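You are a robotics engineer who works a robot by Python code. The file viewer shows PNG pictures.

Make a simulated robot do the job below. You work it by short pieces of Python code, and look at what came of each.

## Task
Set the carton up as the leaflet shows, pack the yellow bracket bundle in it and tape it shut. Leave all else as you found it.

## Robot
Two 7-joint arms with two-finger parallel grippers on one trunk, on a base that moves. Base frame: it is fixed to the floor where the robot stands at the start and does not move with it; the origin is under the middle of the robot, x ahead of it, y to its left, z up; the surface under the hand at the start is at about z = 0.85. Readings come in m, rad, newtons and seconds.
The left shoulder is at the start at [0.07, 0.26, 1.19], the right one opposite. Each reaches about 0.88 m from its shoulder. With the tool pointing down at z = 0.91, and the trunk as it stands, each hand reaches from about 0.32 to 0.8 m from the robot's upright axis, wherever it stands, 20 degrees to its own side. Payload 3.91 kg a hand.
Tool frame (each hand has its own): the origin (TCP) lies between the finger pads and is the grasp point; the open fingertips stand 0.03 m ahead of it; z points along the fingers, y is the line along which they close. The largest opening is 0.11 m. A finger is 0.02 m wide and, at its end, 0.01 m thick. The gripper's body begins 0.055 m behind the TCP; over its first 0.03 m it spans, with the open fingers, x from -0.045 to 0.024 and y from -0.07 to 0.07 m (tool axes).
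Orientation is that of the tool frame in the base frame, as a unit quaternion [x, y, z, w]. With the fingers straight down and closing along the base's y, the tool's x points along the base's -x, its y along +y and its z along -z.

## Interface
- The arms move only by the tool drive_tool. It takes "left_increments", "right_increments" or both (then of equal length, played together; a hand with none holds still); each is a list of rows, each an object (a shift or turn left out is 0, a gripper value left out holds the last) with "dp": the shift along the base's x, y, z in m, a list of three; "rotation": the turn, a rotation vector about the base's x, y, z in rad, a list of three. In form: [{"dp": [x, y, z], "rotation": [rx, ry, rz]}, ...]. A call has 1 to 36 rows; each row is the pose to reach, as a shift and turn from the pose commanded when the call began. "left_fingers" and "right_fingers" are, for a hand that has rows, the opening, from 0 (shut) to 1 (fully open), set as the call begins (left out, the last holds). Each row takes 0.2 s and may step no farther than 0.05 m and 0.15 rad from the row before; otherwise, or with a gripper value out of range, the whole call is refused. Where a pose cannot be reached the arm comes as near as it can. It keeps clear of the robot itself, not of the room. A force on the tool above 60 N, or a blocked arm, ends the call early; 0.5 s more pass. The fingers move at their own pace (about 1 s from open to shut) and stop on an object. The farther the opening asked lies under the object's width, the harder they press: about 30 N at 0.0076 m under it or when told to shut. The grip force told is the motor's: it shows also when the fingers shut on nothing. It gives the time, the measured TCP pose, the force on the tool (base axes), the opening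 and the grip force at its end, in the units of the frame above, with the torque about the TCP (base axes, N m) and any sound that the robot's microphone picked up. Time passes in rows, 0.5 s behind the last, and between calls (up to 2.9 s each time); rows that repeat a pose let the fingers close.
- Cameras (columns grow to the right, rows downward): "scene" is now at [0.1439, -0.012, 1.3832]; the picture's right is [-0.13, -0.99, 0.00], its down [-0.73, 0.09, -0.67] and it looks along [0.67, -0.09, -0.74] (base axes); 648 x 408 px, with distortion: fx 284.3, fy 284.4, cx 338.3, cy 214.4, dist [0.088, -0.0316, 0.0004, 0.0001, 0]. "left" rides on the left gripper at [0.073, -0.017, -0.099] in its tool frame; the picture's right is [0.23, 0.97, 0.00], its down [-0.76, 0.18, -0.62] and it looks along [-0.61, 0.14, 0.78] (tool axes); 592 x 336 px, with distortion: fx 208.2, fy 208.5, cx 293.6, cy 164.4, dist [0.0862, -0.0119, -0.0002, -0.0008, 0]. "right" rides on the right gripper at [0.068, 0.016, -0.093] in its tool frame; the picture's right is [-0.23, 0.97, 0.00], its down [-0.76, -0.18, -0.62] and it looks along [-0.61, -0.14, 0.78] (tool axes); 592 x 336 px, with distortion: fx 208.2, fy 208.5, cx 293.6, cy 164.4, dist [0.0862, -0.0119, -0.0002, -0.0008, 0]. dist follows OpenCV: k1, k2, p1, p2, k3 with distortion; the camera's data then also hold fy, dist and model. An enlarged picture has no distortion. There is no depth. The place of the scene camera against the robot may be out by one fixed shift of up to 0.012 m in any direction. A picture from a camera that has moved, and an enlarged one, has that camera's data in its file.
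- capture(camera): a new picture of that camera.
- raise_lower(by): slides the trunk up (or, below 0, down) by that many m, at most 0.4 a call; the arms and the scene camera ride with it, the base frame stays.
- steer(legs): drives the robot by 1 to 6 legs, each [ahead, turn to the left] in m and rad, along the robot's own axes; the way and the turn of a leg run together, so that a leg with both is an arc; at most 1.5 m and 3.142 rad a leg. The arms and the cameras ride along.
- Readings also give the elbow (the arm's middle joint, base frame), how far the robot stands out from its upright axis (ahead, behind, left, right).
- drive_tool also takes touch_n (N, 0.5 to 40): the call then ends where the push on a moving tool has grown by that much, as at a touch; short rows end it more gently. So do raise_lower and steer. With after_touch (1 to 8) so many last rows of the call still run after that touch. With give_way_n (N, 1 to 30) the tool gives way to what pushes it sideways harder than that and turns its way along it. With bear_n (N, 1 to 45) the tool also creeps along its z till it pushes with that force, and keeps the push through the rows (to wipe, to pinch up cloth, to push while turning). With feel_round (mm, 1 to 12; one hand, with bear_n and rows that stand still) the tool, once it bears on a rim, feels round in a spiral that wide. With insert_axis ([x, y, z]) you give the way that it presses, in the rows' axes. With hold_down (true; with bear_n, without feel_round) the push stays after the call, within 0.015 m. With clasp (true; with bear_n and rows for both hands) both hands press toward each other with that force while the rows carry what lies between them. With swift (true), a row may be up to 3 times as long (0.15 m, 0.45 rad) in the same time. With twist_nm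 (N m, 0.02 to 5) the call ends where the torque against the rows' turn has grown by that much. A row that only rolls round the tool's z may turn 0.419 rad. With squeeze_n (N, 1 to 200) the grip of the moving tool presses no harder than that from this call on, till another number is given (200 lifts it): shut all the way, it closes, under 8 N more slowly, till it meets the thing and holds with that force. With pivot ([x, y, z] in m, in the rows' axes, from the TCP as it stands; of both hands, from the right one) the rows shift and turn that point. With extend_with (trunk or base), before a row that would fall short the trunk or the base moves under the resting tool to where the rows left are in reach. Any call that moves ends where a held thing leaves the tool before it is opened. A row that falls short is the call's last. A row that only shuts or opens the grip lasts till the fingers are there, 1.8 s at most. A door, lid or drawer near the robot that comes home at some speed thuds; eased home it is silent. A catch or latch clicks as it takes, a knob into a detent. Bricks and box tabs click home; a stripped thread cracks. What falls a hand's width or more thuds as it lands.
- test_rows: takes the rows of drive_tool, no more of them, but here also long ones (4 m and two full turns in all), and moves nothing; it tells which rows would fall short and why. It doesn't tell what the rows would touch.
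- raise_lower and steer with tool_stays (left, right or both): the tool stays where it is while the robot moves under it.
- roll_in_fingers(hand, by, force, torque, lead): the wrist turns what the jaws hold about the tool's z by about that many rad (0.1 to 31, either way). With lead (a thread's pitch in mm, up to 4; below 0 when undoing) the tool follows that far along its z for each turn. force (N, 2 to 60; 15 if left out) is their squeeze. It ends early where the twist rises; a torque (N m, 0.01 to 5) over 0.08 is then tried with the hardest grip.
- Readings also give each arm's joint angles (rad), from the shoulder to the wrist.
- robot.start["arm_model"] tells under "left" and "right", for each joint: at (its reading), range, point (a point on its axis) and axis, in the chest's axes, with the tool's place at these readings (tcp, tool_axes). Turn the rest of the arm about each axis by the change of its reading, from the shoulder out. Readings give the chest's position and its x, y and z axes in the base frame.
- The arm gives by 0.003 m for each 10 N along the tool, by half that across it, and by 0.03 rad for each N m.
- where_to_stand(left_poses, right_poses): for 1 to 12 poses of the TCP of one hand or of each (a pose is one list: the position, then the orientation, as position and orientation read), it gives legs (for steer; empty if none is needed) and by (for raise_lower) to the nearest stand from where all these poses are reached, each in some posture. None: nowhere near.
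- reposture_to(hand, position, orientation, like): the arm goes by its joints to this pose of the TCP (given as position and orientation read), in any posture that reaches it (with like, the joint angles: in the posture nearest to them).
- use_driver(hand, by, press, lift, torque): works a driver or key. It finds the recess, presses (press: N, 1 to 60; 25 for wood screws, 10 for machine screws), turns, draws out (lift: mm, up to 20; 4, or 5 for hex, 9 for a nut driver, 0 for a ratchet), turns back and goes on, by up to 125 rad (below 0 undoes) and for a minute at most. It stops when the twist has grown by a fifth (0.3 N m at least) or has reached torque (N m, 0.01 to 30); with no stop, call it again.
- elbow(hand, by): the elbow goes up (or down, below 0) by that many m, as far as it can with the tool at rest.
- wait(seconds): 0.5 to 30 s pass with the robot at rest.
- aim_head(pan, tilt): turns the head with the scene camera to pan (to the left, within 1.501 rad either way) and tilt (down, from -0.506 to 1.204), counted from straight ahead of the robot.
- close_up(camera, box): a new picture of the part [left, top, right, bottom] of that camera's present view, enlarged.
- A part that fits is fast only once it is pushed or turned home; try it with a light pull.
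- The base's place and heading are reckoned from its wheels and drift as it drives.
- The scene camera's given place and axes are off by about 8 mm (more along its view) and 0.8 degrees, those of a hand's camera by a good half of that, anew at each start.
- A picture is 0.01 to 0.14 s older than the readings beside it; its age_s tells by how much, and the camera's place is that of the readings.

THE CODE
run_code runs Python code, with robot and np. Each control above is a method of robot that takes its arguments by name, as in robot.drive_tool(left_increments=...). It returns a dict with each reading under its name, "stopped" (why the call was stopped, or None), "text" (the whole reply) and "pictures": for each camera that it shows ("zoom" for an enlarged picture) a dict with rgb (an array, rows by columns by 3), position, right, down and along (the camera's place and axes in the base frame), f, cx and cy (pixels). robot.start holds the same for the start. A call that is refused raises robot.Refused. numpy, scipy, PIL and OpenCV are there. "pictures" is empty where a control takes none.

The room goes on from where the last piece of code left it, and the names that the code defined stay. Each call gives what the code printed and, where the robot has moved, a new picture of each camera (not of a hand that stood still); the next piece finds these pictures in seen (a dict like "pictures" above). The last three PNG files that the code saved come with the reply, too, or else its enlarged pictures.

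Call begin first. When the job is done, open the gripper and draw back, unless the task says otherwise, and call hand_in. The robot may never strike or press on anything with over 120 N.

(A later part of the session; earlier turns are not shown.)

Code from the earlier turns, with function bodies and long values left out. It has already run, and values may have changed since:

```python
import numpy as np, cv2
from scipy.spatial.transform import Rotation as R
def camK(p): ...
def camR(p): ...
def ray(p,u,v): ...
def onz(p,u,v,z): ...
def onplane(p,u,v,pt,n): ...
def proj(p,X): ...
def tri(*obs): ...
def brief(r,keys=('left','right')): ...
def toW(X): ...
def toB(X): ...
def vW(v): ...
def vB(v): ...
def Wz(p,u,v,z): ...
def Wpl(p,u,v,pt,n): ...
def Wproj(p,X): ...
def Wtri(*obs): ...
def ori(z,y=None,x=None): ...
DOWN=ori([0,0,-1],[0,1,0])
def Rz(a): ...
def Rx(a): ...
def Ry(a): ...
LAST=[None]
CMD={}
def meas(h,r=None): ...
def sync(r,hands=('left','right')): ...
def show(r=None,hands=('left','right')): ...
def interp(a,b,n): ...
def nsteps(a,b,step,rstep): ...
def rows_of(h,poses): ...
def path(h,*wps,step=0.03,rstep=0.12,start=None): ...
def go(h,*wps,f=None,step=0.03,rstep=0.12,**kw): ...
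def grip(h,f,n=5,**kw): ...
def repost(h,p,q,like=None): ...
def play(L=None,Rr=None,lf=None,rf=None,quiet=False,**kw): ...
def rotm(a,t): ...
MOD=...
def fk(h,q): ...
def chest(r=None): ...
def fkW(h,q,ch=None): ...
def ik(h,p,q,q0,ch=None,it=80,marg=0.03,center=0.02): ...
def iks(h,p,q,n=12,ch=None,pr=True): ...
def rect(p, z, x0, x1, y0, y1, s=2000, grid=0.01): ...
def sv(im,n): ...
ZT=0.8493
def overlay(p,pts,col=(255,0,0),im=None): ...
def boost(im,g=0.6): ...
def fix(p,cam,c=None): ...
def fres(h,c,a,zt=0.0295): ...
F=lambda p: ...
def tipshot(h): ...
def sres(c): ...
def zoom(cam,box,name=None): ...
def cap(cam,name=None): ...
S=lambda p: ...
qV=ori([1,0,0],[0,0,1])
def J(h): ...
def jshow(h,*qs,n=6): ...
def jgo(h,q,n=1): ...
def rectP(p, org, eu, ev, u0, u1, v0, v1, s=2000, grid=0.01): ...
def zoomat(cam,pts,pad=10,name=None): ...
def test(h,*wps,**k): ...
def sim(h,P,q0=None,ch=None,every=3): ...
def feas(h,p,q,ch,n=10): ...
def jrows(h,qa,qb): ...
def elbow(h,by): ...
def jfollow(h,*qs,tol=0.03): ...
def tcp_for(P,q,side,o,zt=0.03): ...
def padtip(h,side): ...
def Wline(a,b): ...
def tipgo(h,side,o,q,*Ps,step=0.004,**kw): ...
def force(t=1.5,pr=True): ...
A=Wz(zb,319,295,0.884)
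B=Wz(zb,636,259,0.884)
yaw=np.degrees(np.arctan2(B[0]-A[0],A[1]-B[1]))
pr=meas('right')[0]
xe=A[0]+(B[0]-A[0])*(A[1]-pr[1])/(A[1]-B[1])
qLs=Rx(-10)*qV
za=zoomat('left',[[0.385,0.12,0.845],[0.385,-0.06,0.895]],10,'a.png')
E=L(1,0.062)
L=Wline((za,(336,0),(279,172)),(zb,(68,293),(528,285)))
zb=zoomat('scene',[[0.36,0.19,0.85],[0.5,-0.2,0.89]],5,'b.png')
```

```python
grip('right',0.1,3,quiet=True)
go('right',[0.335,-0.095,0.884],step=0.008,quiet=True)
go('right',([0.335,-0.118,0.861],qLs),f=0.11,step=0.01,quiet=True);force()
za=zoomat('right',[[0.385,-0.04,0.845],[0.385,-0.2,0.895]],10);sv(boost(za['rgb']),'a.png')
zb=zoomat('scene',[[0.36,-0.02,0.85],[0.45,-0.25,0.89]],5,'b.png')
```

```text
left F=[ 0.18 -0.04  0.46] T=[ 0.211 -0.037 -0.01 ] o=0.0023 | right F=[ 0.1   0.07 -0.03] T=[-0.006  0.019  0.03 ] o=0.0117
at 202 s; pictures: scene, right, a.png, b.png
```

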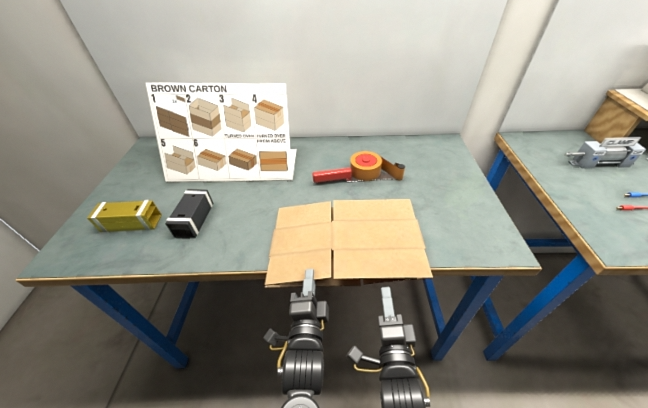

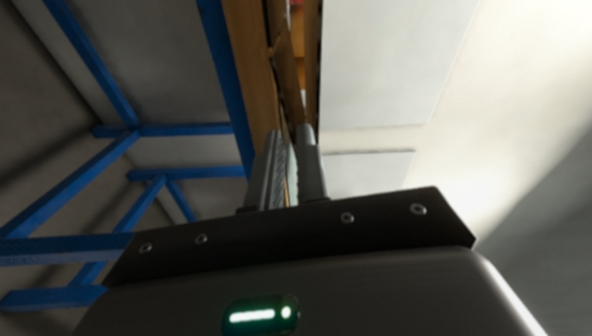

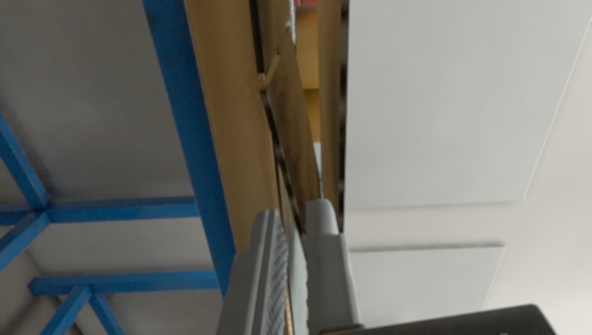

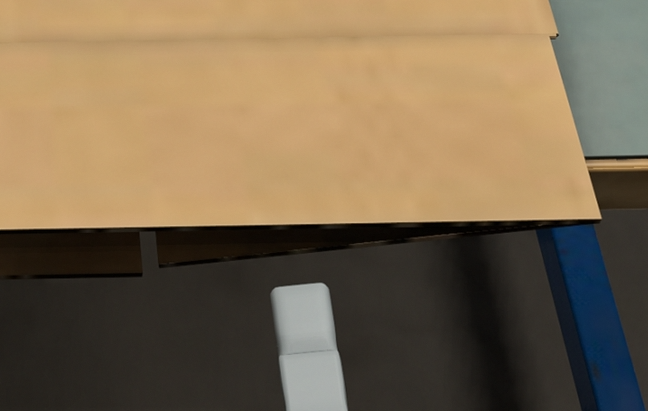

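```python
L=Wline((za,(266,90),(304,228)),(zb,(158,263),(540,226)));E=L(1,-0.115);print(E,L(1,-0.07),L(1,-0.2))
L2=Wline((za,(349,0),(343,228)),(zb,(0,229),(600,219)));print('T-L top',L2(1,-0.115))
zc=E[2]-0.0015+0.001
go('right',([0.345,-0.115,zc],qLs),step=0.005,quiet=True)
go('right',[0.383,-0.115,zc],step=0.004)
grip('right',0,5,quiet=True);force()
zb=zoomat('scene',[[0.36,0.19,0.85],[0.5,-0.25,0.89]],5,'b.png')
```

```text
[ 0.3899 -0.115   0.86  ] [ 0.3906 -0.07    0.8515] [ 0.3887 -0.2     0.8761]
T-L top [ 0.3868 -0.115   0.8841]
t=205.0 stopped=None
right: p=[ 0.3847 -0.1157  0.8602] z=[ 1.  0. -0.] y=[0.   0.17 0.99] F=[ 0.   0.  -0.5] T=[ 0.   -0.01  0.03] open=0.0117 gf=0.1
    j=[0.115, 0.202, -1.1, 1.543, 1.047, -0.096, 1.628] el=[ 0.002 -0.309  0.919]
left F=[-0.04 -0.05  0.7 ] T=[ 0.142 -0.049  0.02 ] o=0.0023 | right F=[0.14 0.35 0.31] T=[ 0.135 -0.093  0.04 ] o=0.0027
at 208 s; pictures: scene, right, b.png
```

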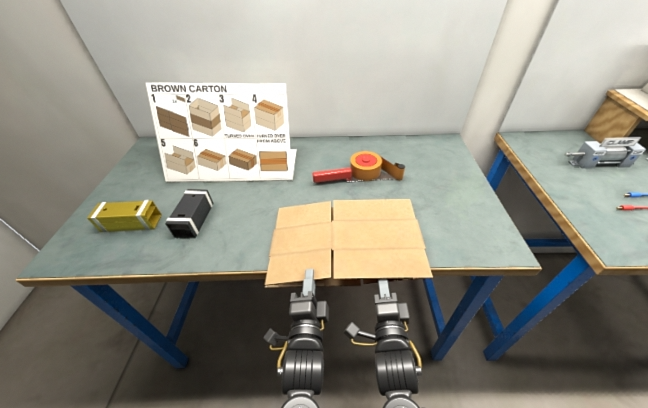

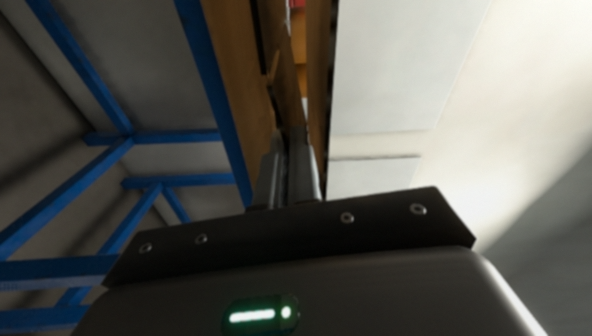

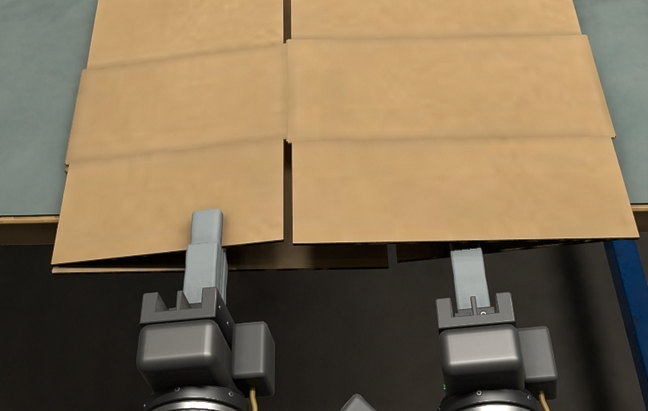

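```python
H0={h:(CMD[h][0].copy(),CMD[h][1]) for h in CMD}
HG={'left':np.array([0,0.175,0.8523]),'right':np.array([0,-0.065,0.8523])}
def openpose(h,th,off=(0,0,0.002)):
    p,q=H0[h];Q=Rx(-(th-10));return (HG[h]+Q.apply(p-HG[h])+np.array(off),Q*q)
TH_=[10]
def opento(th,off=(0,0,0.002),d=3):
    ths=np.linspace(TH_[0],th,int(abs(th-TH_[0])/d)+2)[1:]
    r=play(L=[openpose('left',t,off) for t in ths],Rr=[openpose('right',t,off) for t in ths],quiet=True);TH_[0]=th;print(th,end=' ');force();return r
for th in (25,45,65):
    r=opento(th)
    if r['bad']:break
show()
```

```text
25 left F=[ 0.08  1.48 -1.3 ] T=[0.096 0.062 0.06 ] o=0.0023 | right F=[-0.43 -1.51  0.26] T=[0.133 0.011 0.04 ] o=0.0027
45 left F=[ 0.32 -0.4  -1.42] T=[0.144 0.109 0.06 ] o=0.0023 | right F=[-0.32  0.18  0.27] T=[ 0.069 -0.051  0.03 ] o=0.0027
65 left F=[ 0.36  0.27 -1.69] T=[0.094 0.167 0.07 ] o=0.0023 | right F=[-0.34 -0.38  0.43] T=[ 0.101 -0.02   0.02 ] o=0.0027
t=217.9 stopped=None
left: p=[0.3832 0.128  0.9591] z=[ 1. -0.  0.] y=[0.   0.91 0.43] F=[ 0.3  0.5 -1.5] T=[0.09 0.17 0.07] open=0.0023 gf=29.1
    j=[0.007, 0.202, -0.885, 1.962, 0.944, -0.248, -0.552] el=[-0.02   0.314  0.915]
right: p=[ 0.3839 -0.0882  0.9005] z=[ 1. -0. -0.] y=[0.   0.9  0.43] F=[-0.4  0.3  0.5] T=[ 0.1  -0.02  0.02] open=0.0027 gf=30.1
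    j=[0.222, 0.192, -1.274, 1.632, 1.223, -0.237, 0.581] el=[ 0.034 -0.306  0.924]
at 218 s; pictures: scene, right, left
```

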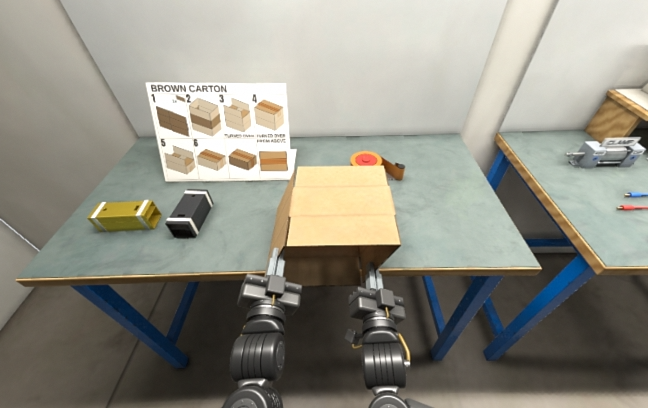

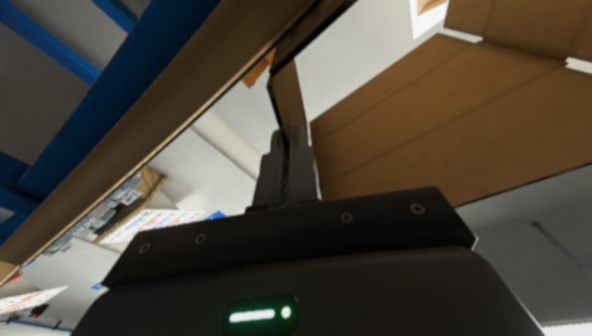

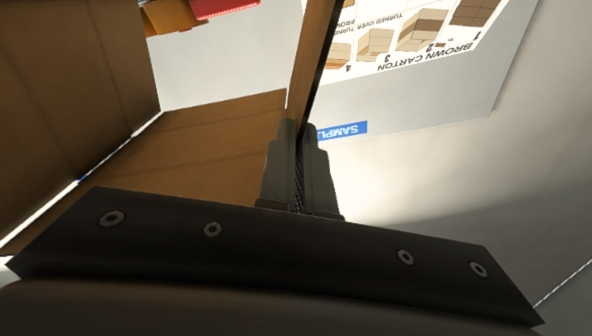

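```python
def Qgen(off,n=4):
    Ts={h:[] for h in HG};Fs={h:[] for h in HG}
    for k in range(n):
        o=force(0.8,False)
        for h in HG: Fs[h].append(o[h][0]);Ts[h].append(o[h][1])
    Q=0
    for h in HG:
        r_=meas(h)[0]-HG[h]-np.array(off);r_[0]=0;Q+=np.mean(Ts[h],0)[0]+np.cross(r_,np.mean(Fs[h],0))[0]
    return Q
def opento(th,off,off0=None,d=3):
    ths=np.linspace(TH_[0],th,int(abs(th-TH_[0])/d)+2)[1:];off=np.array(off);off0=off if off0 is None else np.array(off0)
    offs=[off0+(off-off0)*(k+1)/len(ths) for k in range(len(ths))]
    r=play(L=[openpose('left',t,o) for t,o in zip(ths,offs)],Rr=[openpose('right',t,o) for t,o in zip(ths,offs)],quiet=True);TH_[0]=th
    print(th,'Q',round(Qgen(off),3),end=' ');force();return r
OF=(0,-0.05,0.01)
opento(90,OF,(0,0,0.002))
for th in (102,96,90):
    r=opento(th,OF)
    if r['bad']:break
show()
```

```text
90 Q 0.2 left F=[ 0.07 -0.74 -1.26] T=[ 0.081  0.205 -0.07 ] o=0.0023 | right F=[0.06 0.77 0.22] T=[ 0.06  -0.023  0.09 ] o=0.0027
102 Q 0.145 left F=[ 0.03 -1.67 -1.  ] T=[ 0.069  0.211 -0.13 ] o=0.0023 | right F=[0.02 1.42 0.21] T=[0.   0.   0.13] o=0.0027
96 Q 0.079 left F=[ 0.34 -0.69 -1.01] T=[ 0.049  0.142 -0.03 ] o=0.0023 | right F=[-0.24  0.79 -0.13] T=[0.067 0.053 0.11 ] o=0.0027
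90 Q 0.056 left F=[ 0.17 -0.64 -0.93] T=[ 0.017  0.079 -0.1  ] o=0.0023 | right F=[-0.11  0.8  -0.27] T=[0.029 0.072 0.07 ] o=0.0027
t=243.8 stopped=None
left: p=[0.3829 0.1277 0.978 ] z=[ 1.  0. -0.] y=[-0.  1. -0.] F=[ 0.2 -1.1 -0.7] T=[ 0.02  0.08 -0.1 ] open=0.0023 gf=30.5
    j=[0.002, 0.182, -0.857, 2.019, 0.93, -0.286, -0.171] el=[-0.023  0.305  0.917]
right: p=[ 0.3846 -0.1176  0.9126] z=[ 1.    0.   -0.01] y=[-0.  1. -0.] F=[0.1 1.5 0.1] T=[0.03 0.07 0.07] open=0.0027 gf=29.7
    j=[0.185, 0.26, -1.199, 1.744, 1.159, -0.253, 0.103] el=[ 0.022 -0.331  0.926]
at 244 s; pictures: scene, right, left
```

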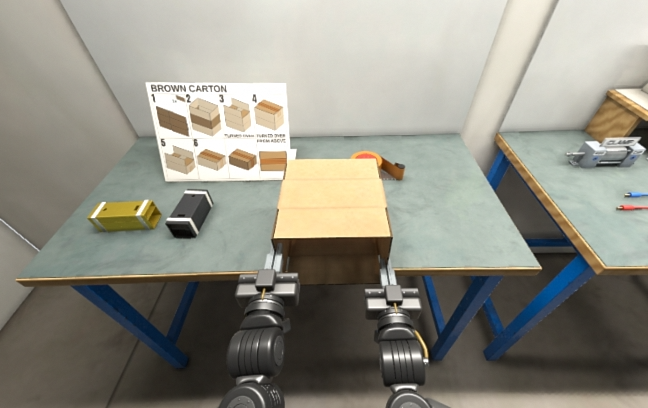

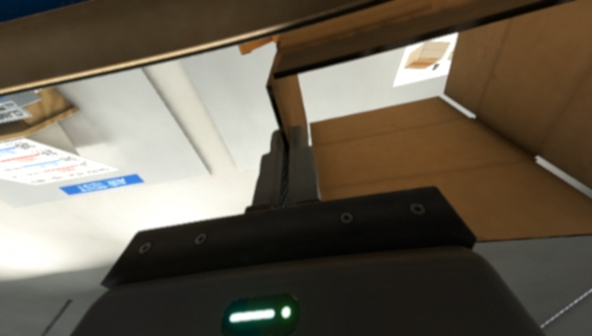

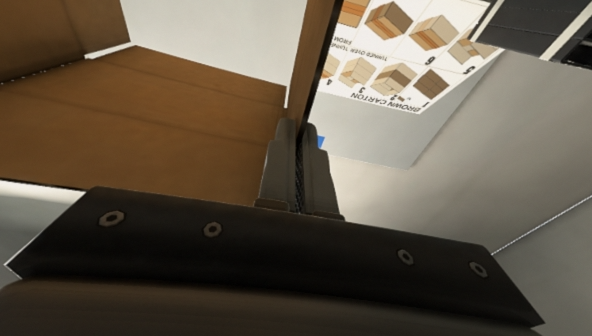

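```python
for th in (114,100,90):
    r=opento(th,OF)
    if r['bad']:break
show()
```

```text
114 Q 0.112 left F=[-0.02 -2.18 -1.4 ] T=[ 0.041 -0.029 -0.1  ] o=0.0023 | right F=[-0.15  2.34  0.15] T=[0.009 0.234 0.1  ] o=0.0027
100 Q 0.026 left F=[ 0.13 -0.23 -0.77] T=[ 0.08  0.11 -0.05] o=0.0023 | right F=[ 0.01  0.13 -0.21] T=[-0.056  0.045  0.04 ] o=0.0027
90 Q 0.059 left F=[-0.   -1.67 -0.82] T=[ 0.017  0.11  -0.08 ] o=0.0023 | right F=[-0.14  1.31 -0.37] T=[-0.05   0.058  0.15 ] o=0.0027
t=262.7 stopped=None
left: p=[0.3837 0.1284 0.978 ] z=[ 1.   -0.01 -0.  ] y=[ 0.01  1.   -0.01] F=[-0.  -1.2 -0.8] T=[ 0.02  0.11 -0.08] open=0.0023 gf=30.6
    j=[-0.003, 0.178, -0.848, 2.019, 0.922, -0.284, -0.169] el=[-0.026  0.306  0.914]
right: p=[ 0.3843 -0.1159  0.912 ] z=[ 1.   -0.01 -0.01] y=[ 0.01  1.   -0.  ] F=[-0.6  2.1 -1.1] T=[-0.05  0.06  0.15] open=0.0027 gf=29.8
    j=[0.178, 0.251, -1.185, 1.74, 1.152, -0.246, 0.098] el=[ 0.02  -0.326  0.926]
at 263 s; pictures: scene, right, left
```

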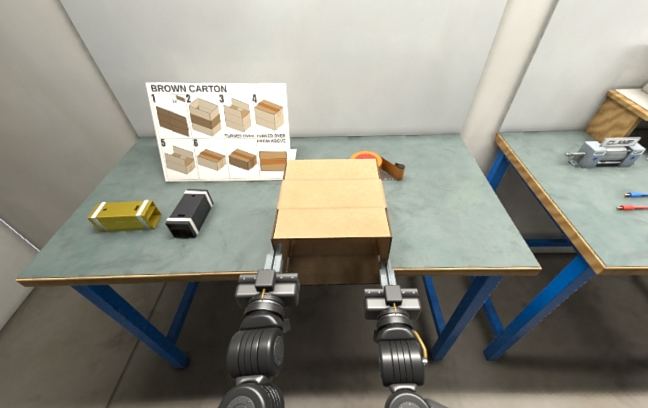

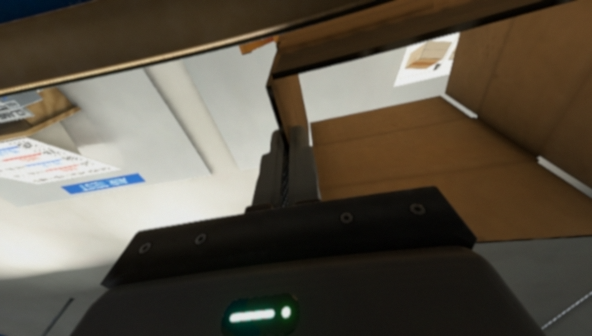

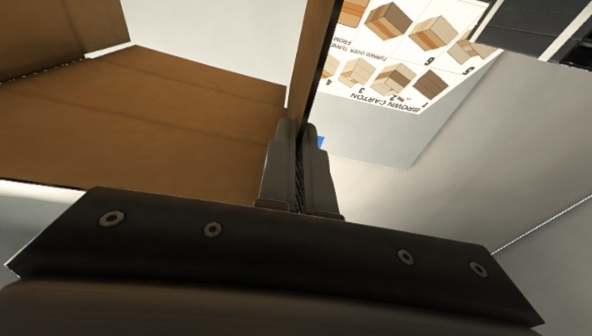

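```python
r=robot.raise_lower(by=0.135);LAST[0]=r;show()
dz=chest()[0][2]-1.2915;print(dz)
for h in CMD: CMD[h]=(CMD[h][0]+[0,0,0.135],CMD[h][1])
C0=np.array([0.521,0.005,0.945+0.135]);T0={h:CMD[h] for h in CMD}
def tubepose(h,a,C):
    Q=Ry(a);p,q=T0[h];return (np.array(C)+Q.apply(p-C0),Q*q)
def tubepath(h,a1,Cx,a0=0,Cs=None,n=None):
    n=n or int(abs(a1-a0)/4)+1;out=[];Cs=C0 if Cs is None else Cs
    for k in range(1,n+1):
        a=a0+(a1-a0)*k/n;ar=np.radians(a);zl=ZT+0.136*np.sin(ar)+0.086*np.cos(ar)
        t=k/n;x=Cs[0]+(Cx-Cs[0])*t
        z0=Cs[2]-(ZT+0.136*np.sin(np.radians(a0))+0.086*np.cos(np.radians(a0)))
        out.append(tubepose(h,a,[x,0.005,zl+z0*(1-t)**2+0.012*(1-(1-t)**2)]))
    return out
for Cx in (0.53,0.56,0.59):
    for a1 in (75,90):
        print(Cx,a1,[ (np.round(x,2),round(w,4)) for x,w in (sim(h,tubepath(h,a1,Cx),every=0) for h in ('left','right'))])
rr=robot.test_rows(left_increments=rows_of('left',tubepath('left',90,0.56)),right_increments=rows_of('right',tubepath('right',90,0.56)));print(rr['text'])
```

```text
t=264.9 stopped=None
left: p=[0.3827 0.1273 1.1126] z=[ 1. -0.  0.] y=[ 0.    1.   -0.01] F=[ 0.4 -0.8 -0.1] T=[-0.   -0.02 -0.12] open=0.0023 gf=30.0
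    j=[0.003, 0.185, -0.859, 2.025, 0.934, -0.288, -0.171] el=[-0.023  0.308  1.046]
right: p=[ 0.3856 -0.1174  1.048 ] z=[ 1.   -0.   -0.01] y=[ 0.    1.   -0.01] F=[ 0.3  0.7 -0.3] T=[-0.04  0.19  0.18] open=0.0027 gf=29.9
    j=[0.187, 0.258, -1.201, 1.747, 1.164, -0.253, 0.099] el=[ 0.023 -0.329  1.058]
0.13249999999999984
0.53 75 [(array([ 0.74, -0.11, -0.22,  1.5 , -0.  , -1.98,  0.27]), np.float64(0.0745)), (array([ 0.59, -0.07, -0.41,  1.7 ,  0.18, -1.98,  0.23]), np.float64(0.0847))]
0.53 90 [(array([ 0.94, -0.16, -0.11,  1.03, -0.  , -1.98,  0.22]), np.float64(0.0777)), (array([ 0.79, -0.17, -0.29,  1.25,  0.21, -1.98,  0.12]), np.float64(0.0865))]
0.56 75 [(array([ 0.84, -0.06, -0.41,  1.35,  0.47, -1.95, -0.05]), np.float64(0.0578)), (array([ 0.66, -0.16, -0.25,  1.57, -0.09, -1.98,  0.35]), np.float64(0.0665))]
0.56 90 [(array([ 1.07, -0.16, -0.2 ,  0.76,  0.34, -1.85, -0.07]), np.float64(0.071)), (array([ 0.88, -0.22, -0.11,  1.11, -0.12, -1.98,  0.33]), np.float64(0.0704))]
0.59 75 [(array([ 0.92, -0.1 , -0.37,  1.17,  0.54, -1.86, -0.15]), np.float64(0.0483)), (array([ 0.78, -0.08, -0.48,  1.42,  0.48, -1.96, -0.01]), np.float64(0.0491))]
0.59 90 [(array([ 1.26, -0.18, -0.07,  0.36,  0.16, -1.62,  0.06]), np.float64(0.0561)), (array([ 0.97, -0.2 , -0.17,  0.97,  0.06, -1.95,  0.19]), np.float64(0.065))]
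left hand would fall short: row 7, 8, 9, 10, 11, 12, 13, 14, 15, 16, 17, 18, 19, 20, 21, 22, 23 (row 7: the arm would meet the robot's body; short by 0.007 m and 0.052 rad; another posture of the arm reaches the last pose; with extend_with the robot looks for a place from which the rows are in reach)
right hand would fall short: row 9, 10, 11, 12, 13, 14, 15, 16, 17, 18, 19, 20, 21, 22, 23 (row 9: the arm would meet the robot's body; short by 0.004 m and 0.035 rad; another posture of the arm reaches the last pose; with extend_with the robot looks for a place from which the rows are in reach)
at 265 s; pictures: scene, right, left
```

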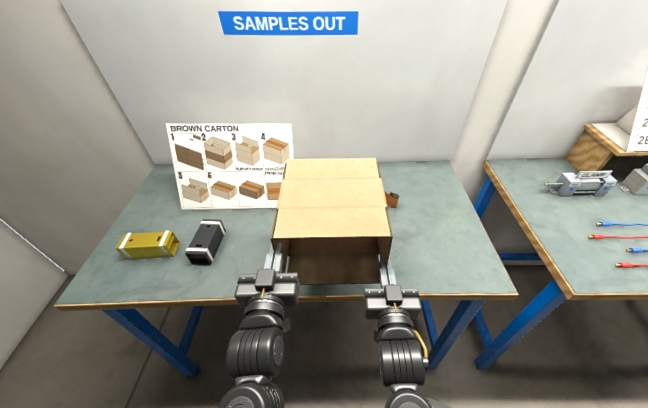

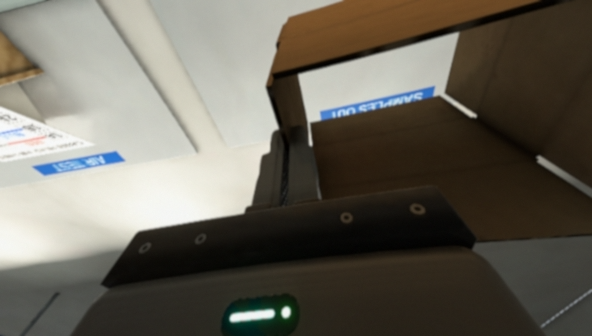

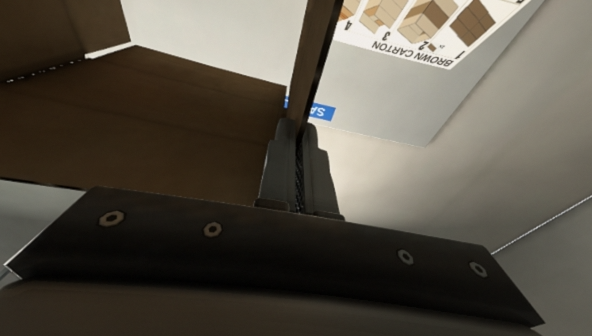

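```python
def rotv(a,t,v):
    t=np.asarray(t)[...,None];c,s=np.cos(t),np.sin(t)
    return v*c+np.cross(a,v)*s+a*(v@a)[...,None]*(1-c)
def wrap(a): return (a+np.pi)%(2*np.pi)-np.pi
def sgn_ang(a,u,v):
    u=u-a*(u@a)[...,None];v=v-a*(v@a)[...,None]
    return np.arctan2(np.cross(u,v)@a,(u*v).sum(-1))
for h,m in MOD.items():
    m['S']=m['pt'][1].copy()
    j4=np.linspace(0.2,m['rng'][3][1],300)
    S4=m['pt'][3]+rotv(m['ax'][3],-(j4-m['at'][3]),np.tile(m['S']-m['pt'][3],(300,1)))
    m['j4']=j4;m['S4']=S4;m['d4']=np.linalg.norm(S4-m['pt'][4],axis=1);m['g4']=(S4-m['pt'][4])@m['ax'][4]
    k=np.argmax(m['d4']);
    for key in('j4','S4','d4','g4'): m[key]=m[key][k:]
def allik(h,p,q,ch=None,n7=121,marg=0.02):
    m=MOD[h];c,C=ch or chest();pt=C.T@(np.array(p)-c);Rt=C.T@q.as_matrix();ax,P,at,rg=m['ax'],m['pt'],m['at'],m['rng']
    St=m['tcp']+m['R']@Rt.T@(m['S']-pt)
    j7=np.linspace(rg[6][0]+marg,rg[6][1]-marg,n7);j6=np.linspace(rg[5][0]+marg,rg[5][1]-marg,161)
    A=P[6]+rotv(ax[6],j7-at[6],np.tile(St-P[6],(n7,1)))
    B=P[5]+rotv(ax[5],np.broadcast_to(j6-at[5],(n7,161)),np.broadcast_to((A-P[5])[:,None,:],(n7,161,3)))
    d=np.linalg.norm(B-P[4],axis=-1);g=(B-P[4])@ax[4]
    res=g-np.interp(-d,-m['d4'],m['g4']);ok=(d<=m['d4'][0])&(d>=m['d4'][-1])
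    I,K=np.nonzero((res[:,:-1]*res[:,1:]<0)&ok[:,:-1]&ok[:,1:]);out=[]
    for i,k in zip(I,K):
        t=res[i,k]/(res[i,k]-res[i,k+1]);q6=j6[k]+t*(j6[1]-j6[0]);b=B[i,k]+t*(B[i,k+1]-B[i,k]);dd=np.linalg.norm(b-P[4])
        q4=np.interp(-dd,-m['d4'],m['j4']);S4=P[3]+rotm(ax[3],-(q4-at[3]))@(m['S']-P[3])
        q5=wrap(at[4]+float(sgn_ang(ax[4],b-P[4],S4-P[4])))
        if abs(q5)>rg[4][1]-marg: continue
        Rw=rotm(ax[3],q4-at[3])@rotm(ax[4],q5-at[4])@rotm(ax[5],q6-at[5])@rotm(ax[6],j7[i]-at[6])
        Rs=Rt@m['R'].T@Rw.T;v=Rs@ax[2]
        e=np.cross(ax[1],ax[0]);base=np.arctan2(ax[2]@e,ax[2]@ax[0]);an=np.arccos(np.clip(v@ax[0],-1,1))
        for s in (1,-1):
            d2=wrap(s*an-base);q2=at[1]+d2
            if not(rg[1][0]+marg<q2<rg[1][1]-marg): continue
            d1=float(sgn_ang(ax[0],rotm(ax[1],d2)@ax[2],v));q1=wrap(at[0]+d1-0.9)+0.9
            R3=(rotm(ax[0],d1)@rotm(ax[1],d2)).T@Rs;q3=wrap(at[2]+R.from_matrix(R3).as_rotvec()@ax[2])
            x=np.array([q1,q2,q3,q4,q5,q6,j7[i]])
            if (x>rg[:,0]+marg*0.99).all() and (x<rg[:,1]-marg*0.99).all(): out.append(x)
    return np.array(out).reshape(-1,7)
def margin(h,X): m=MOD[h];return np.minimum(X-m['rng'][:,0],m['rng'][:,1]-X).min(-1)
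def elb(h,X,ch=None): return np.array([fkW(h,x,ch)[2][3] for x in X]).reshape(-1,3)
def summary(h,p,q,ch=None,ymin=0.27):
    X=allik(h,p,q,ch)
    if not len(X): return 'none'
    c=(ch or chest())[0];E=elb(h,X,ch);s=1 if h=='left' else -1
    k=(s*(E[:,1]-c[1])>ymin)|(E[:,0]-c[0]>0.22);X,E=X[k],E[k]
    if not len(X): return 'none(body)'
    o=''
    for nm,mk in (('N',np.abs(X[:,5])<1.57),('F',np.abs(X[:,5])>=1.57)):
        if mk.any():
            mg=margin(h,X[mk]);b=mg.argmax();ez=E[mk][:,2]-c[2];o+=f" {nm}: ez[{ez.min():.2f},{ez.max():.2f}] best m={mg[b]:.2f} ez={ez[b]:.2f} j={np.round(X[mk][b],1)}"
    return o
import time;t=time.time()
X=allik('left',*CMD['left']);print(len(X),time.time()-t,max(np.linalg.norm(fkW('left',x)[0]-CMD['left'][0]) for x in X))
X=allik('right',*CMD['right']);print(len(X),max(np.linalg.norm(fkW('right',x)[0]-CMD['right'][0]) for x in X))
c,C=chest()
for dx in (0,-0.08):
  ch=(c+[dx,0,0],C)
  for h in ('left','right'):
    for a in (0,15,30,45,60,75,90):
        ar=np.radians(a);Cc=[0.58,0.005,ZT+0.136*np.sin(ar)+0.086*np.cos(ar)+0.015]
        print(dx,h,a,summary(h,*tubepose(h,a,Cc),ch))
```

```text
7 0.015944242477416992 6.610242025594114e-05
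11 0.00013073007864017954
0 left 0  N: ez[-0.38,-0.32] best m=0.55 ez=-0.37 j=[ 0.2  0.2 -0.9  1.4  0.9 -0.1  0.3] F: ez[-0.21,-0.17] best m=0.11 ez=-0.18 j=[ 1.1  0.  -2.5  1.4 -1.  -1.9 -2.8]
0 left 15  N: ez[-0.37,-0.29] best m=0.56 ez=-0.37 j=[ 0.2  0.2 -0.8  1.8  0.8 -0.6  0. ] F: ez[-0.13,-0.07] best m=0.15 ez=-0.13 j=[ 1.3  0.2 -2.1  1.7 -1.3 -1.7 -2.8]
0 left 30  N: ez[-0.35,0.03] best m=0.60 ez=-0.20 j=[ 1.   0.5 -1.7  1.9  0.9 -1.4  0.8]
0 left 45  N: ez[-0.08,0.12] best m=0.12 ez=-0.05 j=[ 1.4  0.4 -1.6  1.8 -1.3 -0.9  2.9] F: ez[-0.31,-0.26] best m=0.42 ez=-0.31 j=[ 0.5  0.2 -0.6  1.9  0.  -1.6  0.6]
0 left 60  N: ez[-0.05,0.10] best m=0.22 ez=0.03 j=[ 1.7  0.3 -1.8  1.5 -1.2 -0.4  2.8] F: ez[-0.28,-0.22] best m=0.21 ez=-0.28 j=[ 0.7 -0.  -0.3  1.6 -0.  -1.8  0.3]
0 left 75  N: ez[-0.01,0.10] best m=0.37 ez=0.06 j=[ 1.8  0.1 -2.1  1.1 -1.1  0.2  2.6] F: ez[-0.22,-0.17] best m=0.12 ez=-0.22 j=[ 0.9 -0.1 -0.2  1.3 -0.  -1.9  0.2]
0 left 90  F: ez[-0.12,-0.07] best m=0.28 ez=-0.09 j=[ 1.3 -0.1  0.   0.4 -0.6 -1.6  0.7]
0 right 0  N: ez[-0.35,-0.31] best m=0.26 ez=-0.35 j=[ 0.4  0.1 -1.5  0.9  1.2 -0.2  0.8]
0 right 15  N: ez[-0.37,-0.28] best m=0.58 ez=-0.37 j=[ 0.2  0.2 -1.   1.6  0.9 -0.5  0.2] F: ez[-0.15,-0.13] best m=0.14 ez=-0.15 j=[ 1.2 -0.  -2.4  1.5 -1.3 -1.6 -2.6]
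0 right 30  N: ez[-0.36,-0.03] best m=0.52 ez=-0.36 j=[ 0.3  0.1 -0.9  1.8  0.9 -1.  -0.1]
0 right 45  N: ez[-0.31,0.07] best m=0.48 ez=-0.31 j=[ 0.5  0.3 -0.8  1.9 -0.  -1.5  0.8]
0 right 60  N: ez[-0.05,0.03] best m=0.12 ez=-0.02 j=[ 1.5  0.3 -1.7  1.7 -1.3 -0.6  2.9] F: ez[-0.31,-0.23] best m=0.20 ez=-0.31 j=[ 0.6 -0.  -0.5  1.8  0.  -1.8  0.4]
0 right 75  N: ez[-0.00,0.10] best m=0.27 ez=0.04 j=[ 1.7  0.2 -1.9  1.3 -1.2 -0.1  2.7] F: ez[-0.26,-0.25] best m=0.03 ez=-0.26 j=[ 0.7 -0.1 -0.3  1.5 -0.  -2.   0.3]
0 right 90  N: ez[-0.01,0.06] best m=0.29 ez=0.02 j=[ 1.7 -0.1 -2.2  0.7 -1.2  0.6  2.4] F: ez[-0.12,-0.07] best m=0.08 ez=-0.11 j=[ 1.2 -0.3 -0.5  0.5  1.4 -1.9 -0.9]
-0.08 left 0  N: ez[-0.35,-0.24] best m=0.53 ez=-0.35 j=[ 0.4  0.1 -1.   1.1  0.9 -0.1  0.5]
-0.08 left 15  N: ez[-0.35,-0.09] best m=0.65 ez=-0.33 j=[ 0.4  0.2 -1.   1.5  0.8 -0.7  0.3]
-0.08 left 30  N: ez[-0.34,0.02] best m=0.83 ez=-0.12 j=[ 1.2  0.5 -1.7  1.7 -0.4 -1.2  2. ]
-0.08 left 45  N: ez[-0.29,0.08] best m=0.60 ez=-0.24 j=[ 0.8  0.2 -0.5  1.5 -0.8 -1.4  1.4]
-0.08 left 60  N: ez[-0.21,0.09] best m=0.45 ez=0.02 j=[ 1.7  0.2 -1.9  1.1 -1.  -0.2  2.5] F: ez[-0.23,-0.21] best m=0.35 ez=-0.21 j=[ 0.9 -0.1 -0.2  1.2 -0.7 -1.6  0.9]
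-0.08 left 75  N: ez[-0.13,-0.06] best m=0.33 ez=-0.08 j=[ 1.3 -0.1 -0.2  0.4 -0.7 -1.4  0.9]
-0.08 left 90 none
-0.08 right 0  N: ez[-0.34,-0.29] best m=0.36 ez=-0.31 j=[ 0.7 -0.  -2.1  0.4  1.  -0.7  1.5]
-0.08 right 15  N: ez[-0.35,-0.16] best m=0.61 ez=-0.32 j=[ 0.5  0.2 -1.3  1.3  0.9 -0.6  0.6]
-0.08 right 30  N: ez[-0.35,-0.03] best m=0.81 ez=-0.20 j=[ 1.   0.4 -1.7  1.6  0.2 -1.2  1.4]
-0.08 right 45  N: ez[-0.31,0.03] best m=0.65 ez=-0.24 j=[ 0.8  0.3 -0.8  1.6 -0.8 -1.3  1.6]
-0.08 right 60  N: ez[-0.23,0.08] best m=0.37 ez=0.00 j=[ 1.6  0.2 -1.8  1.3 -1.1 -0.4  2.6] F: ez[-0.27,-0.22] best m=0.32 ez=-0.27 j=[ 0.7 -0.1 -0.4  1.4  0.2 -1.6  0.2]
-0.08 right 75  N: ez[-0.13,0.06] best m=0.38 ez=0.03 j=[ 1.7 -0.  -2.1  0.8 -1.1  0.2  2.5] F: ez[-0.20,-0.13] best m=0.27 ez=-0.14 j=[ 1.1 -0.1 -0.1  0.7 -1.2 -1.6  1.3]
-0.08 right 90 none
at 265 s; pictures: none, as the robot has not moved
```

```python
def both(fn,ts,**kw): return play(L=[fn('left',t) for t in ts],Rr=[fn('right',t) for t in ts],**kw)
def testboth(fn,ts):
    rr=robot.test_rows(left_increments=rows_of('left',[fn('left',t) for t in ts]),right_increments=rows_of('right',[fn('right',t) for t in ts]));print(rr['text']);return 'short' not in rr['text']
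C1=np.array([0.63,0.005,1.03])
f1=lambda h,t:tubepose(h,28*t**2,C0+(C1-C0)*t)
for h in CMD: print(summary(h,*f1(h,1)))
ts=np.linspace(0,1,17)[1:]
if testboth(f1,ts):
    both(f1,ts)
```

```text
N: ez[-0.34,0.05] best m=0.71 ez=-0.28 j=[ 0.7  0.4 -1.1  1.8  0.7 -1.2  0.4]
 N: ez[-0.35,-0.00] best m=0.77 ez=-0.22 j=[ 0.9  0.4 -1.7  1.7  0.7 -1.2  1. ]
every row is in reach
t=268.7 stopped=None
left: p=[0.523  0.1277 1.1233] z=[ 0.89 -0.   -0.47] y=[ 0.  1. -0.] F=[-0.6 -1.1 -0.9] T=[-0.08 -0.08 -0.05] open=0.0023 gf=29.6
    j=[0.4, 0.054, -0.637, 1.789, 0.808, -1.051, -0.176] el=[0.126 0.26  1.087]
right: p=[ 0.4939 -0.117   1.0666] z=[ 0.88 -0.   -0.47] y=[ 0.  1. -0.] F=[ 0.1  1.1 -0.3] T=[0.03 0.21 0.13] open=0.0027 gf=29.7
    j=[0.438, 0.195, -0.953, 1.716, 0.805, -1.004, 0.164] el=[ 0.118 -0.312  1.093]
at 269 s; pictures: scene, right, left
```

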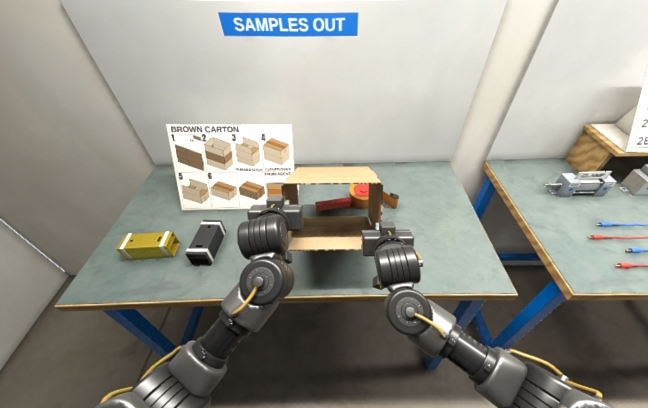

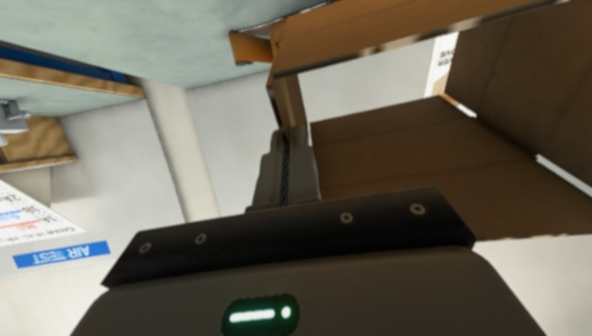

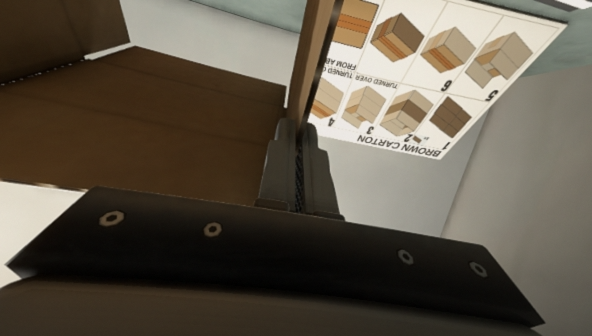

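```python
for h,d in (('left',0.30),('right',0.27)):
    r=elbow(h,d);show(r,(h,))
C2=np.array([0.535,0.005,ZT+0.136+0.012])
def f2(h,t):
    a=28+62*t;ar=np.radians(a);x=C1[0]+(C2[0]-C1[0])*t
    z=ZT+0.136*np.sin(ar)+0.086*np.cos(ar)+0.041*(1-t)+0.012*t
    return tubepose(h,a,[x,0.005,z])
ts=np.linspace(0,1,21)[1:]
testboth(f2,ts)
```

```text
t=271.2 stopped=None
left: p=[0.5238 0.1267 1.1217] z=[ 0.88 -0.   -0.47] y=[ 0.  1. -0.] F=[-0.2 -1.6 -0.3] T=[-0.09  0.24 -0.08] open=0.0023 gf=30.0
    j=[1.204, 0.515, -1.66, 1.82, -0.323, -1.302, 1.972] el=[0.279 0.412 1.297]
  >> left hand out of reach, approached as far as the arm can: row 1
t=273.7 stopped=None
right: p=[ 0.4941 -0.1173  1.0671] z=[ 0.88 -0.   -0.48] y=[-0.  1. -0.] F=[-0.3  0.6  0.8] T=[0.02 0.15 0.14] open=0.0027 gf=30.5
    j=[1.346, 0.347, -2.059, 1.749, -0.284, -1.292, 2.293] el=[ 0.293 -0.371  1.332]
  >> right hand out of reach, approached as far as the arm can: row 1
every row is in reach
at 274 s; pictures: scene
```

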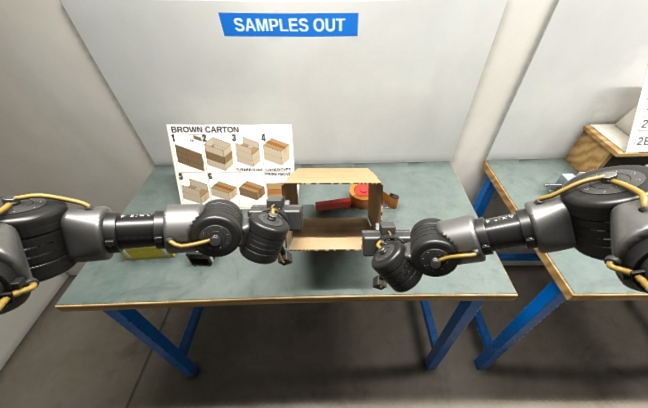

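```python
r=both(f2,ts);force()
for h in CMD: print(meas(h)[0]-CMD[h][0])
```

```text
t=278.5 stopped=None
left: p=[0.5675 0.1273 1.135 ] z=[ 0.01 -0.   -1.  ] y=[-0.  1. -0.] F=[-0.2 -2.1 -1.2] T=[-0.13 -0.4   0.01] open=0.0023 gf=29.7
    j=[0.993, -0.195, 0.154, 0.927, -0.637, -1.977, 0.702] el=[0.282 0.186 1.246]
right: p=[ 0.5039 -0.1167  1.1349] z=[-0.   -0.01 -1.  ] y=[-0.    1.   -0.01] F=[-0.9  1.5 -0.4] T=[0.13 0.37 0.01] open=0.0027 gf=30.1
    j=[1.665, 0.059, -1.93, 1.025, -1.321, 0.262, 2.524] el=[ 0.322 -0.262  1.45 ]
left F=[-0.11 -1.27 -0.74] T=[-0.097 -0.451  0.02 ] o=0.0023 | right F=[ 0.01  1.55 -0.61] T=[0.081 0.467 0.07 ] o=0.0027
[ 0.0008 -0.0006 -0.    ]
[ 0.0008 -0.0006 -0.0003]
at 280 s; pictures: scene, right, left
```

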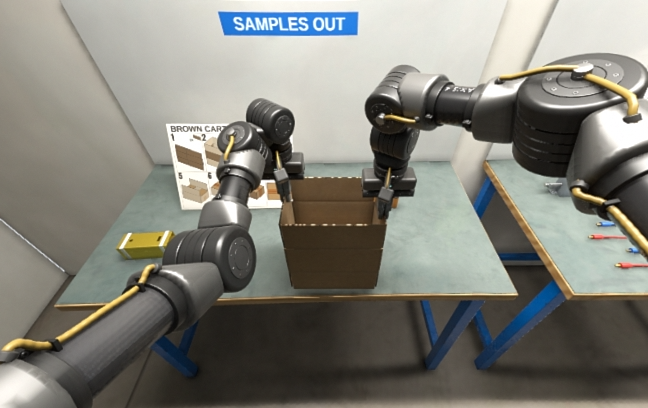

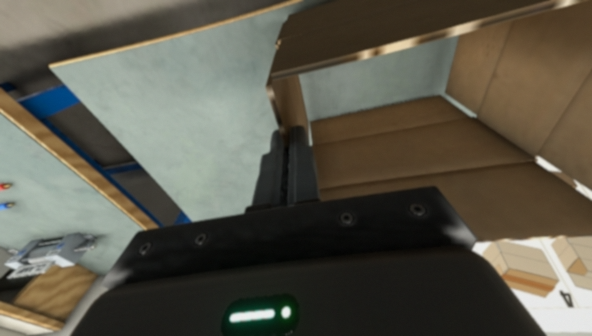

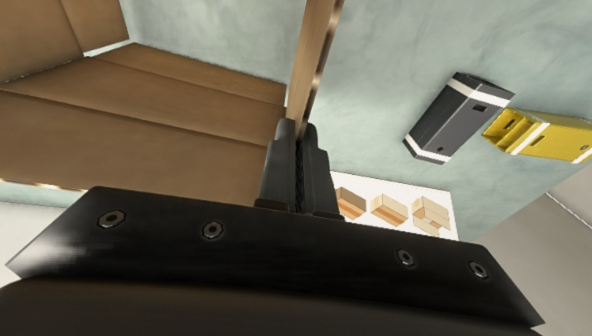

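```python
def shift(dl,dr=None,n=None,**kw):
    dr=dl if dr is None else dr;n=n or max(2,int(np.ceil(max(np.linalg.norm(dl),np.linalg.norm(dr))/0.004)))
    return play(L=interp(CMD['left'],(CMD['left'][0]+dl,CMD['left'][1]),n),Rr=interp(CMD['right'],(CMD['right'][0]+dr,CMD['right'][1]),n),**kw)
shift(np.array([0,0,-0.008]),quiet=True);force()
for k in range(5):
    shift(np.array([0,0,-0.0015]),quiet=True);o=force()
    if o['left'][0][2]+o['right'][0][2]>-0.2: break
print(CMD['left'][0],CMD['right'][0])
grip('left',0.25,5,quiet=True);force()
zb=zoomat('scene',[[0.42,0.17,0.85],[0.66,-0.16,1.13]],10,'a.png')
```

```text
left F=[-0.34 -1.84 -0.66] T=[-0.195 -0.409  0.08 ] o=0.0023 | right F=[ 0.03  1.93 -0.45] T=[0.188 0.396 0.03 ] o=0.0027
left F=[-0.11 -1.53 -0.32] T=[-0.096 -0.388  0.05 ] o=0.0023 | right F=[0.16 1.73 0.06] T=[0.181 0.352 0.04 ] o=0.0027
left F=[ 0.06 -1.84  1.03] T=[-0.149 -0.552  0.03 ] o=0.0023 | right F=[-0.59  1.6   2.09] T=[0.133 0.274 0.05 ] o=0.0027
[0.5674 0.1272 1.1241] [ 0.5028 -0.1166  1.1243]
left F=[-0.22  0.17  0.22] T=[0.019 0.038 0.02 ] o=0.0276 | right F=[-0.53  0.23  0.62] T=[ 0.053 -0.099  0.04 ] o=0.0027
at 291 s; pictures: scene, right, left, a.png
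```

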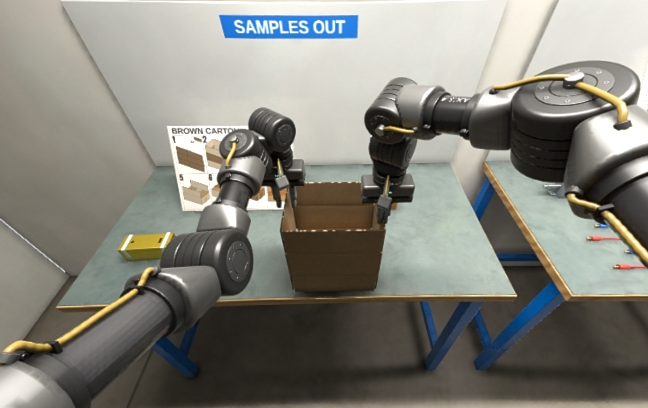

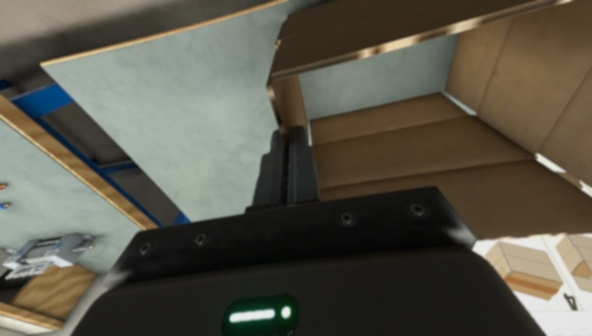

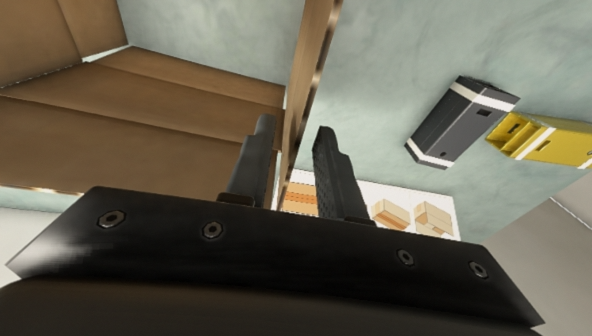

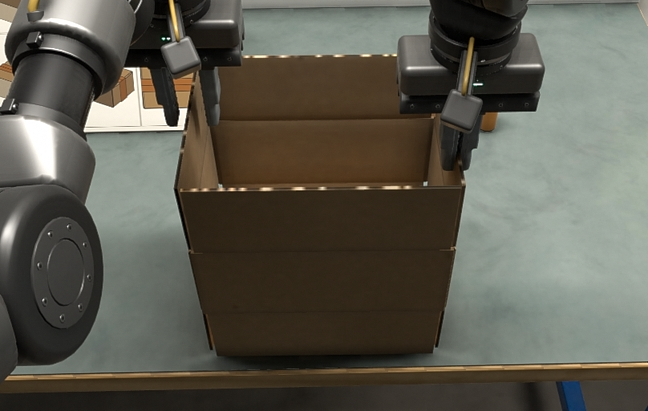

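```python
for wp in (([0.567,0.128,1.17],Ry(-15)*DOWN),([0.57,0.2,1.18],Ry(-40)*DOWN),([0.56,0.25,1.15],Ry(-55)*DOWN),([0.52,0.25,1.18],DOWN)):
    print(summary('left',np.array(wp[0]),wp[1]))
test('left',([0.567,0.128,1.175],Ry(-12)*DOWN),([0.58,0.22,1.17],Ry(-45)*DOWN))
```

```text
N: ez[-0.01,0.11] best m=0.37 ez=0.06 j=[ 1.8  0.2 -2.   1.1 -1.1  0.1  2.6] F: ez[-0.23,-0.20] best m=0.10 ez=-0.23 j=[ 0.8 -0.1 -0.2  1.3  0.  -1.9  0.2]
 N: ez[-0.13,0.12] best m=0.42 ez=0.01 j=[ 1.6  0.5 -1.8  1.6 -1.  -0.6  2.6] F: ez[-0.29,-0.25] best m=0.40 ez=-0.29 j=[ 0.6  0.  -0.2  1.7 -0.  -1.6  0.2]
 N: ez[-0.33,0.07] best m=0.75 ez=-0.19 j=[ 0.9  0.7 -0.9  1.8 -0.7 -1.1  1.6]
 N: ez[0.04,0.12] best m=0.32 ez=0.08 j=[ 1.8  0.3 -2.2  1.2 -1.1  0.4  2.5]
3 rows: every row is in reach
at 291 s; pictures: scene
```

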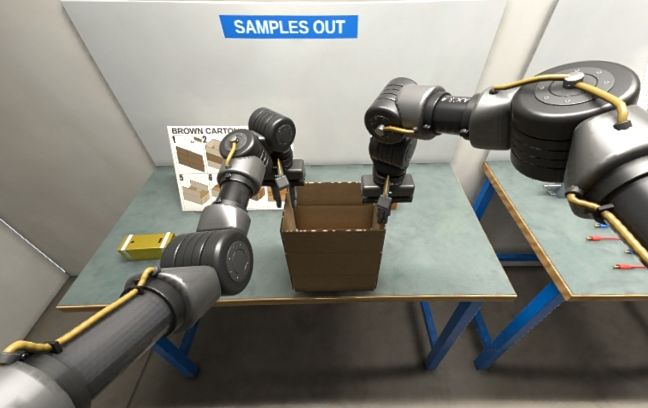

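```python
r=go('left',([0.567,0.128,1.175],Ry(-12)*DOWN),step=0.015,quiet=True)
r=go('left',([0.57,0.25,1.17],Ry(-30)*DOWN),([0.57,0.25,1.15],Ry(-55)*DOWN))
r=elbow('left',0.35);show(r,('left',));sync(r,('left',))
test('left',([0.52,0.25,1.18],DOWN))
```

```text
t=294.1 stopped=None
left: p=[0.57   0.2493 1.1492] z=[ 0.82  0.   -0.57] y=[-0.  1.  0.] F=[-0.1  0.2 -0.3] T=[ 0.02 -0.03  0.  ] open=0.0276 gf=0.0
    j=[0.536, 0.368, -0.332, 1.742, -0.428, -1.185, 0.871] el=[0.164 0.383 1.14 ]
t=296.9 stopped=None
left: p=[0.5689 0.2483 1.1506] z=[ 0.82  0.   -0.57] y=[0. 1. 0.] F=[ 0.4 -0.2  0.1] T=[ 0.04 -0.04  0.01] open=0.0276 gf=0.0
    j=[1.754, 0.557, -2.328, 1.747, -0.407, -0.819, 2.531] el=[0.289 0.429 1.471]
4 rows: every row is in reach
at 297 s; pictures: scene, left
```

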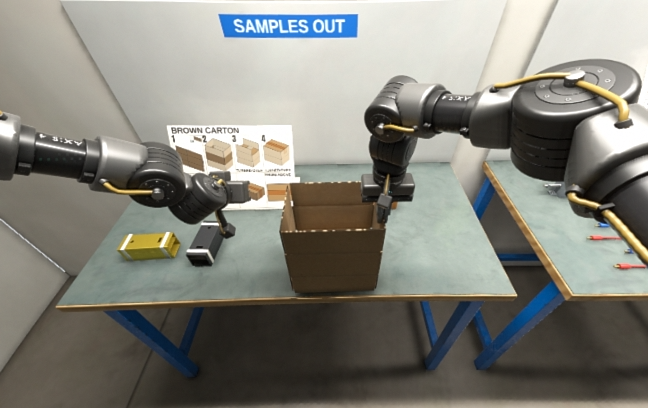

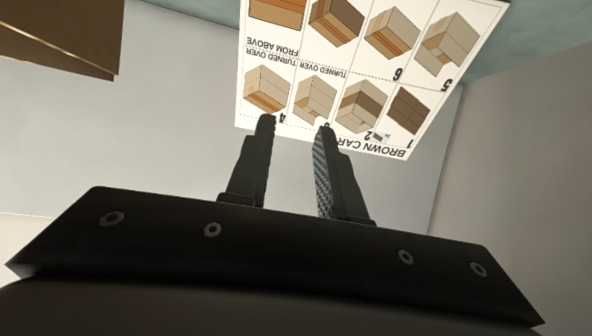

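```python
go('left',([0.52,0.27,1.18],DOWN),quiet=True)
grip('right',0.25,4,quiet=True)
go('right',[0.503,-0.117,1.175],[0.48,-0.24,1.19],step=0.015)
zb=zoomat('scene',[[0.43,0.15,0.85],[0.66,-0.14,1.13]],10,'a.png')
```

```text
t=303.5 stopped=None
right: p=[ 0.4815 -0.2408  1.1905] z=[ 0.  0. -1.] y=[-0.  1.  0.] F=[-0.2 -0.3  0.9] T=[ 0.01 -0.02  0.02] open=0.0278 gf=0.1
    j=[1.84, 0.372, -2.049, 1.377, -1.246, 0.318, 2.543] el=[ 0.294 -0.38   1.516]
at 303 s; pictures: scene, right, left, a.png
```

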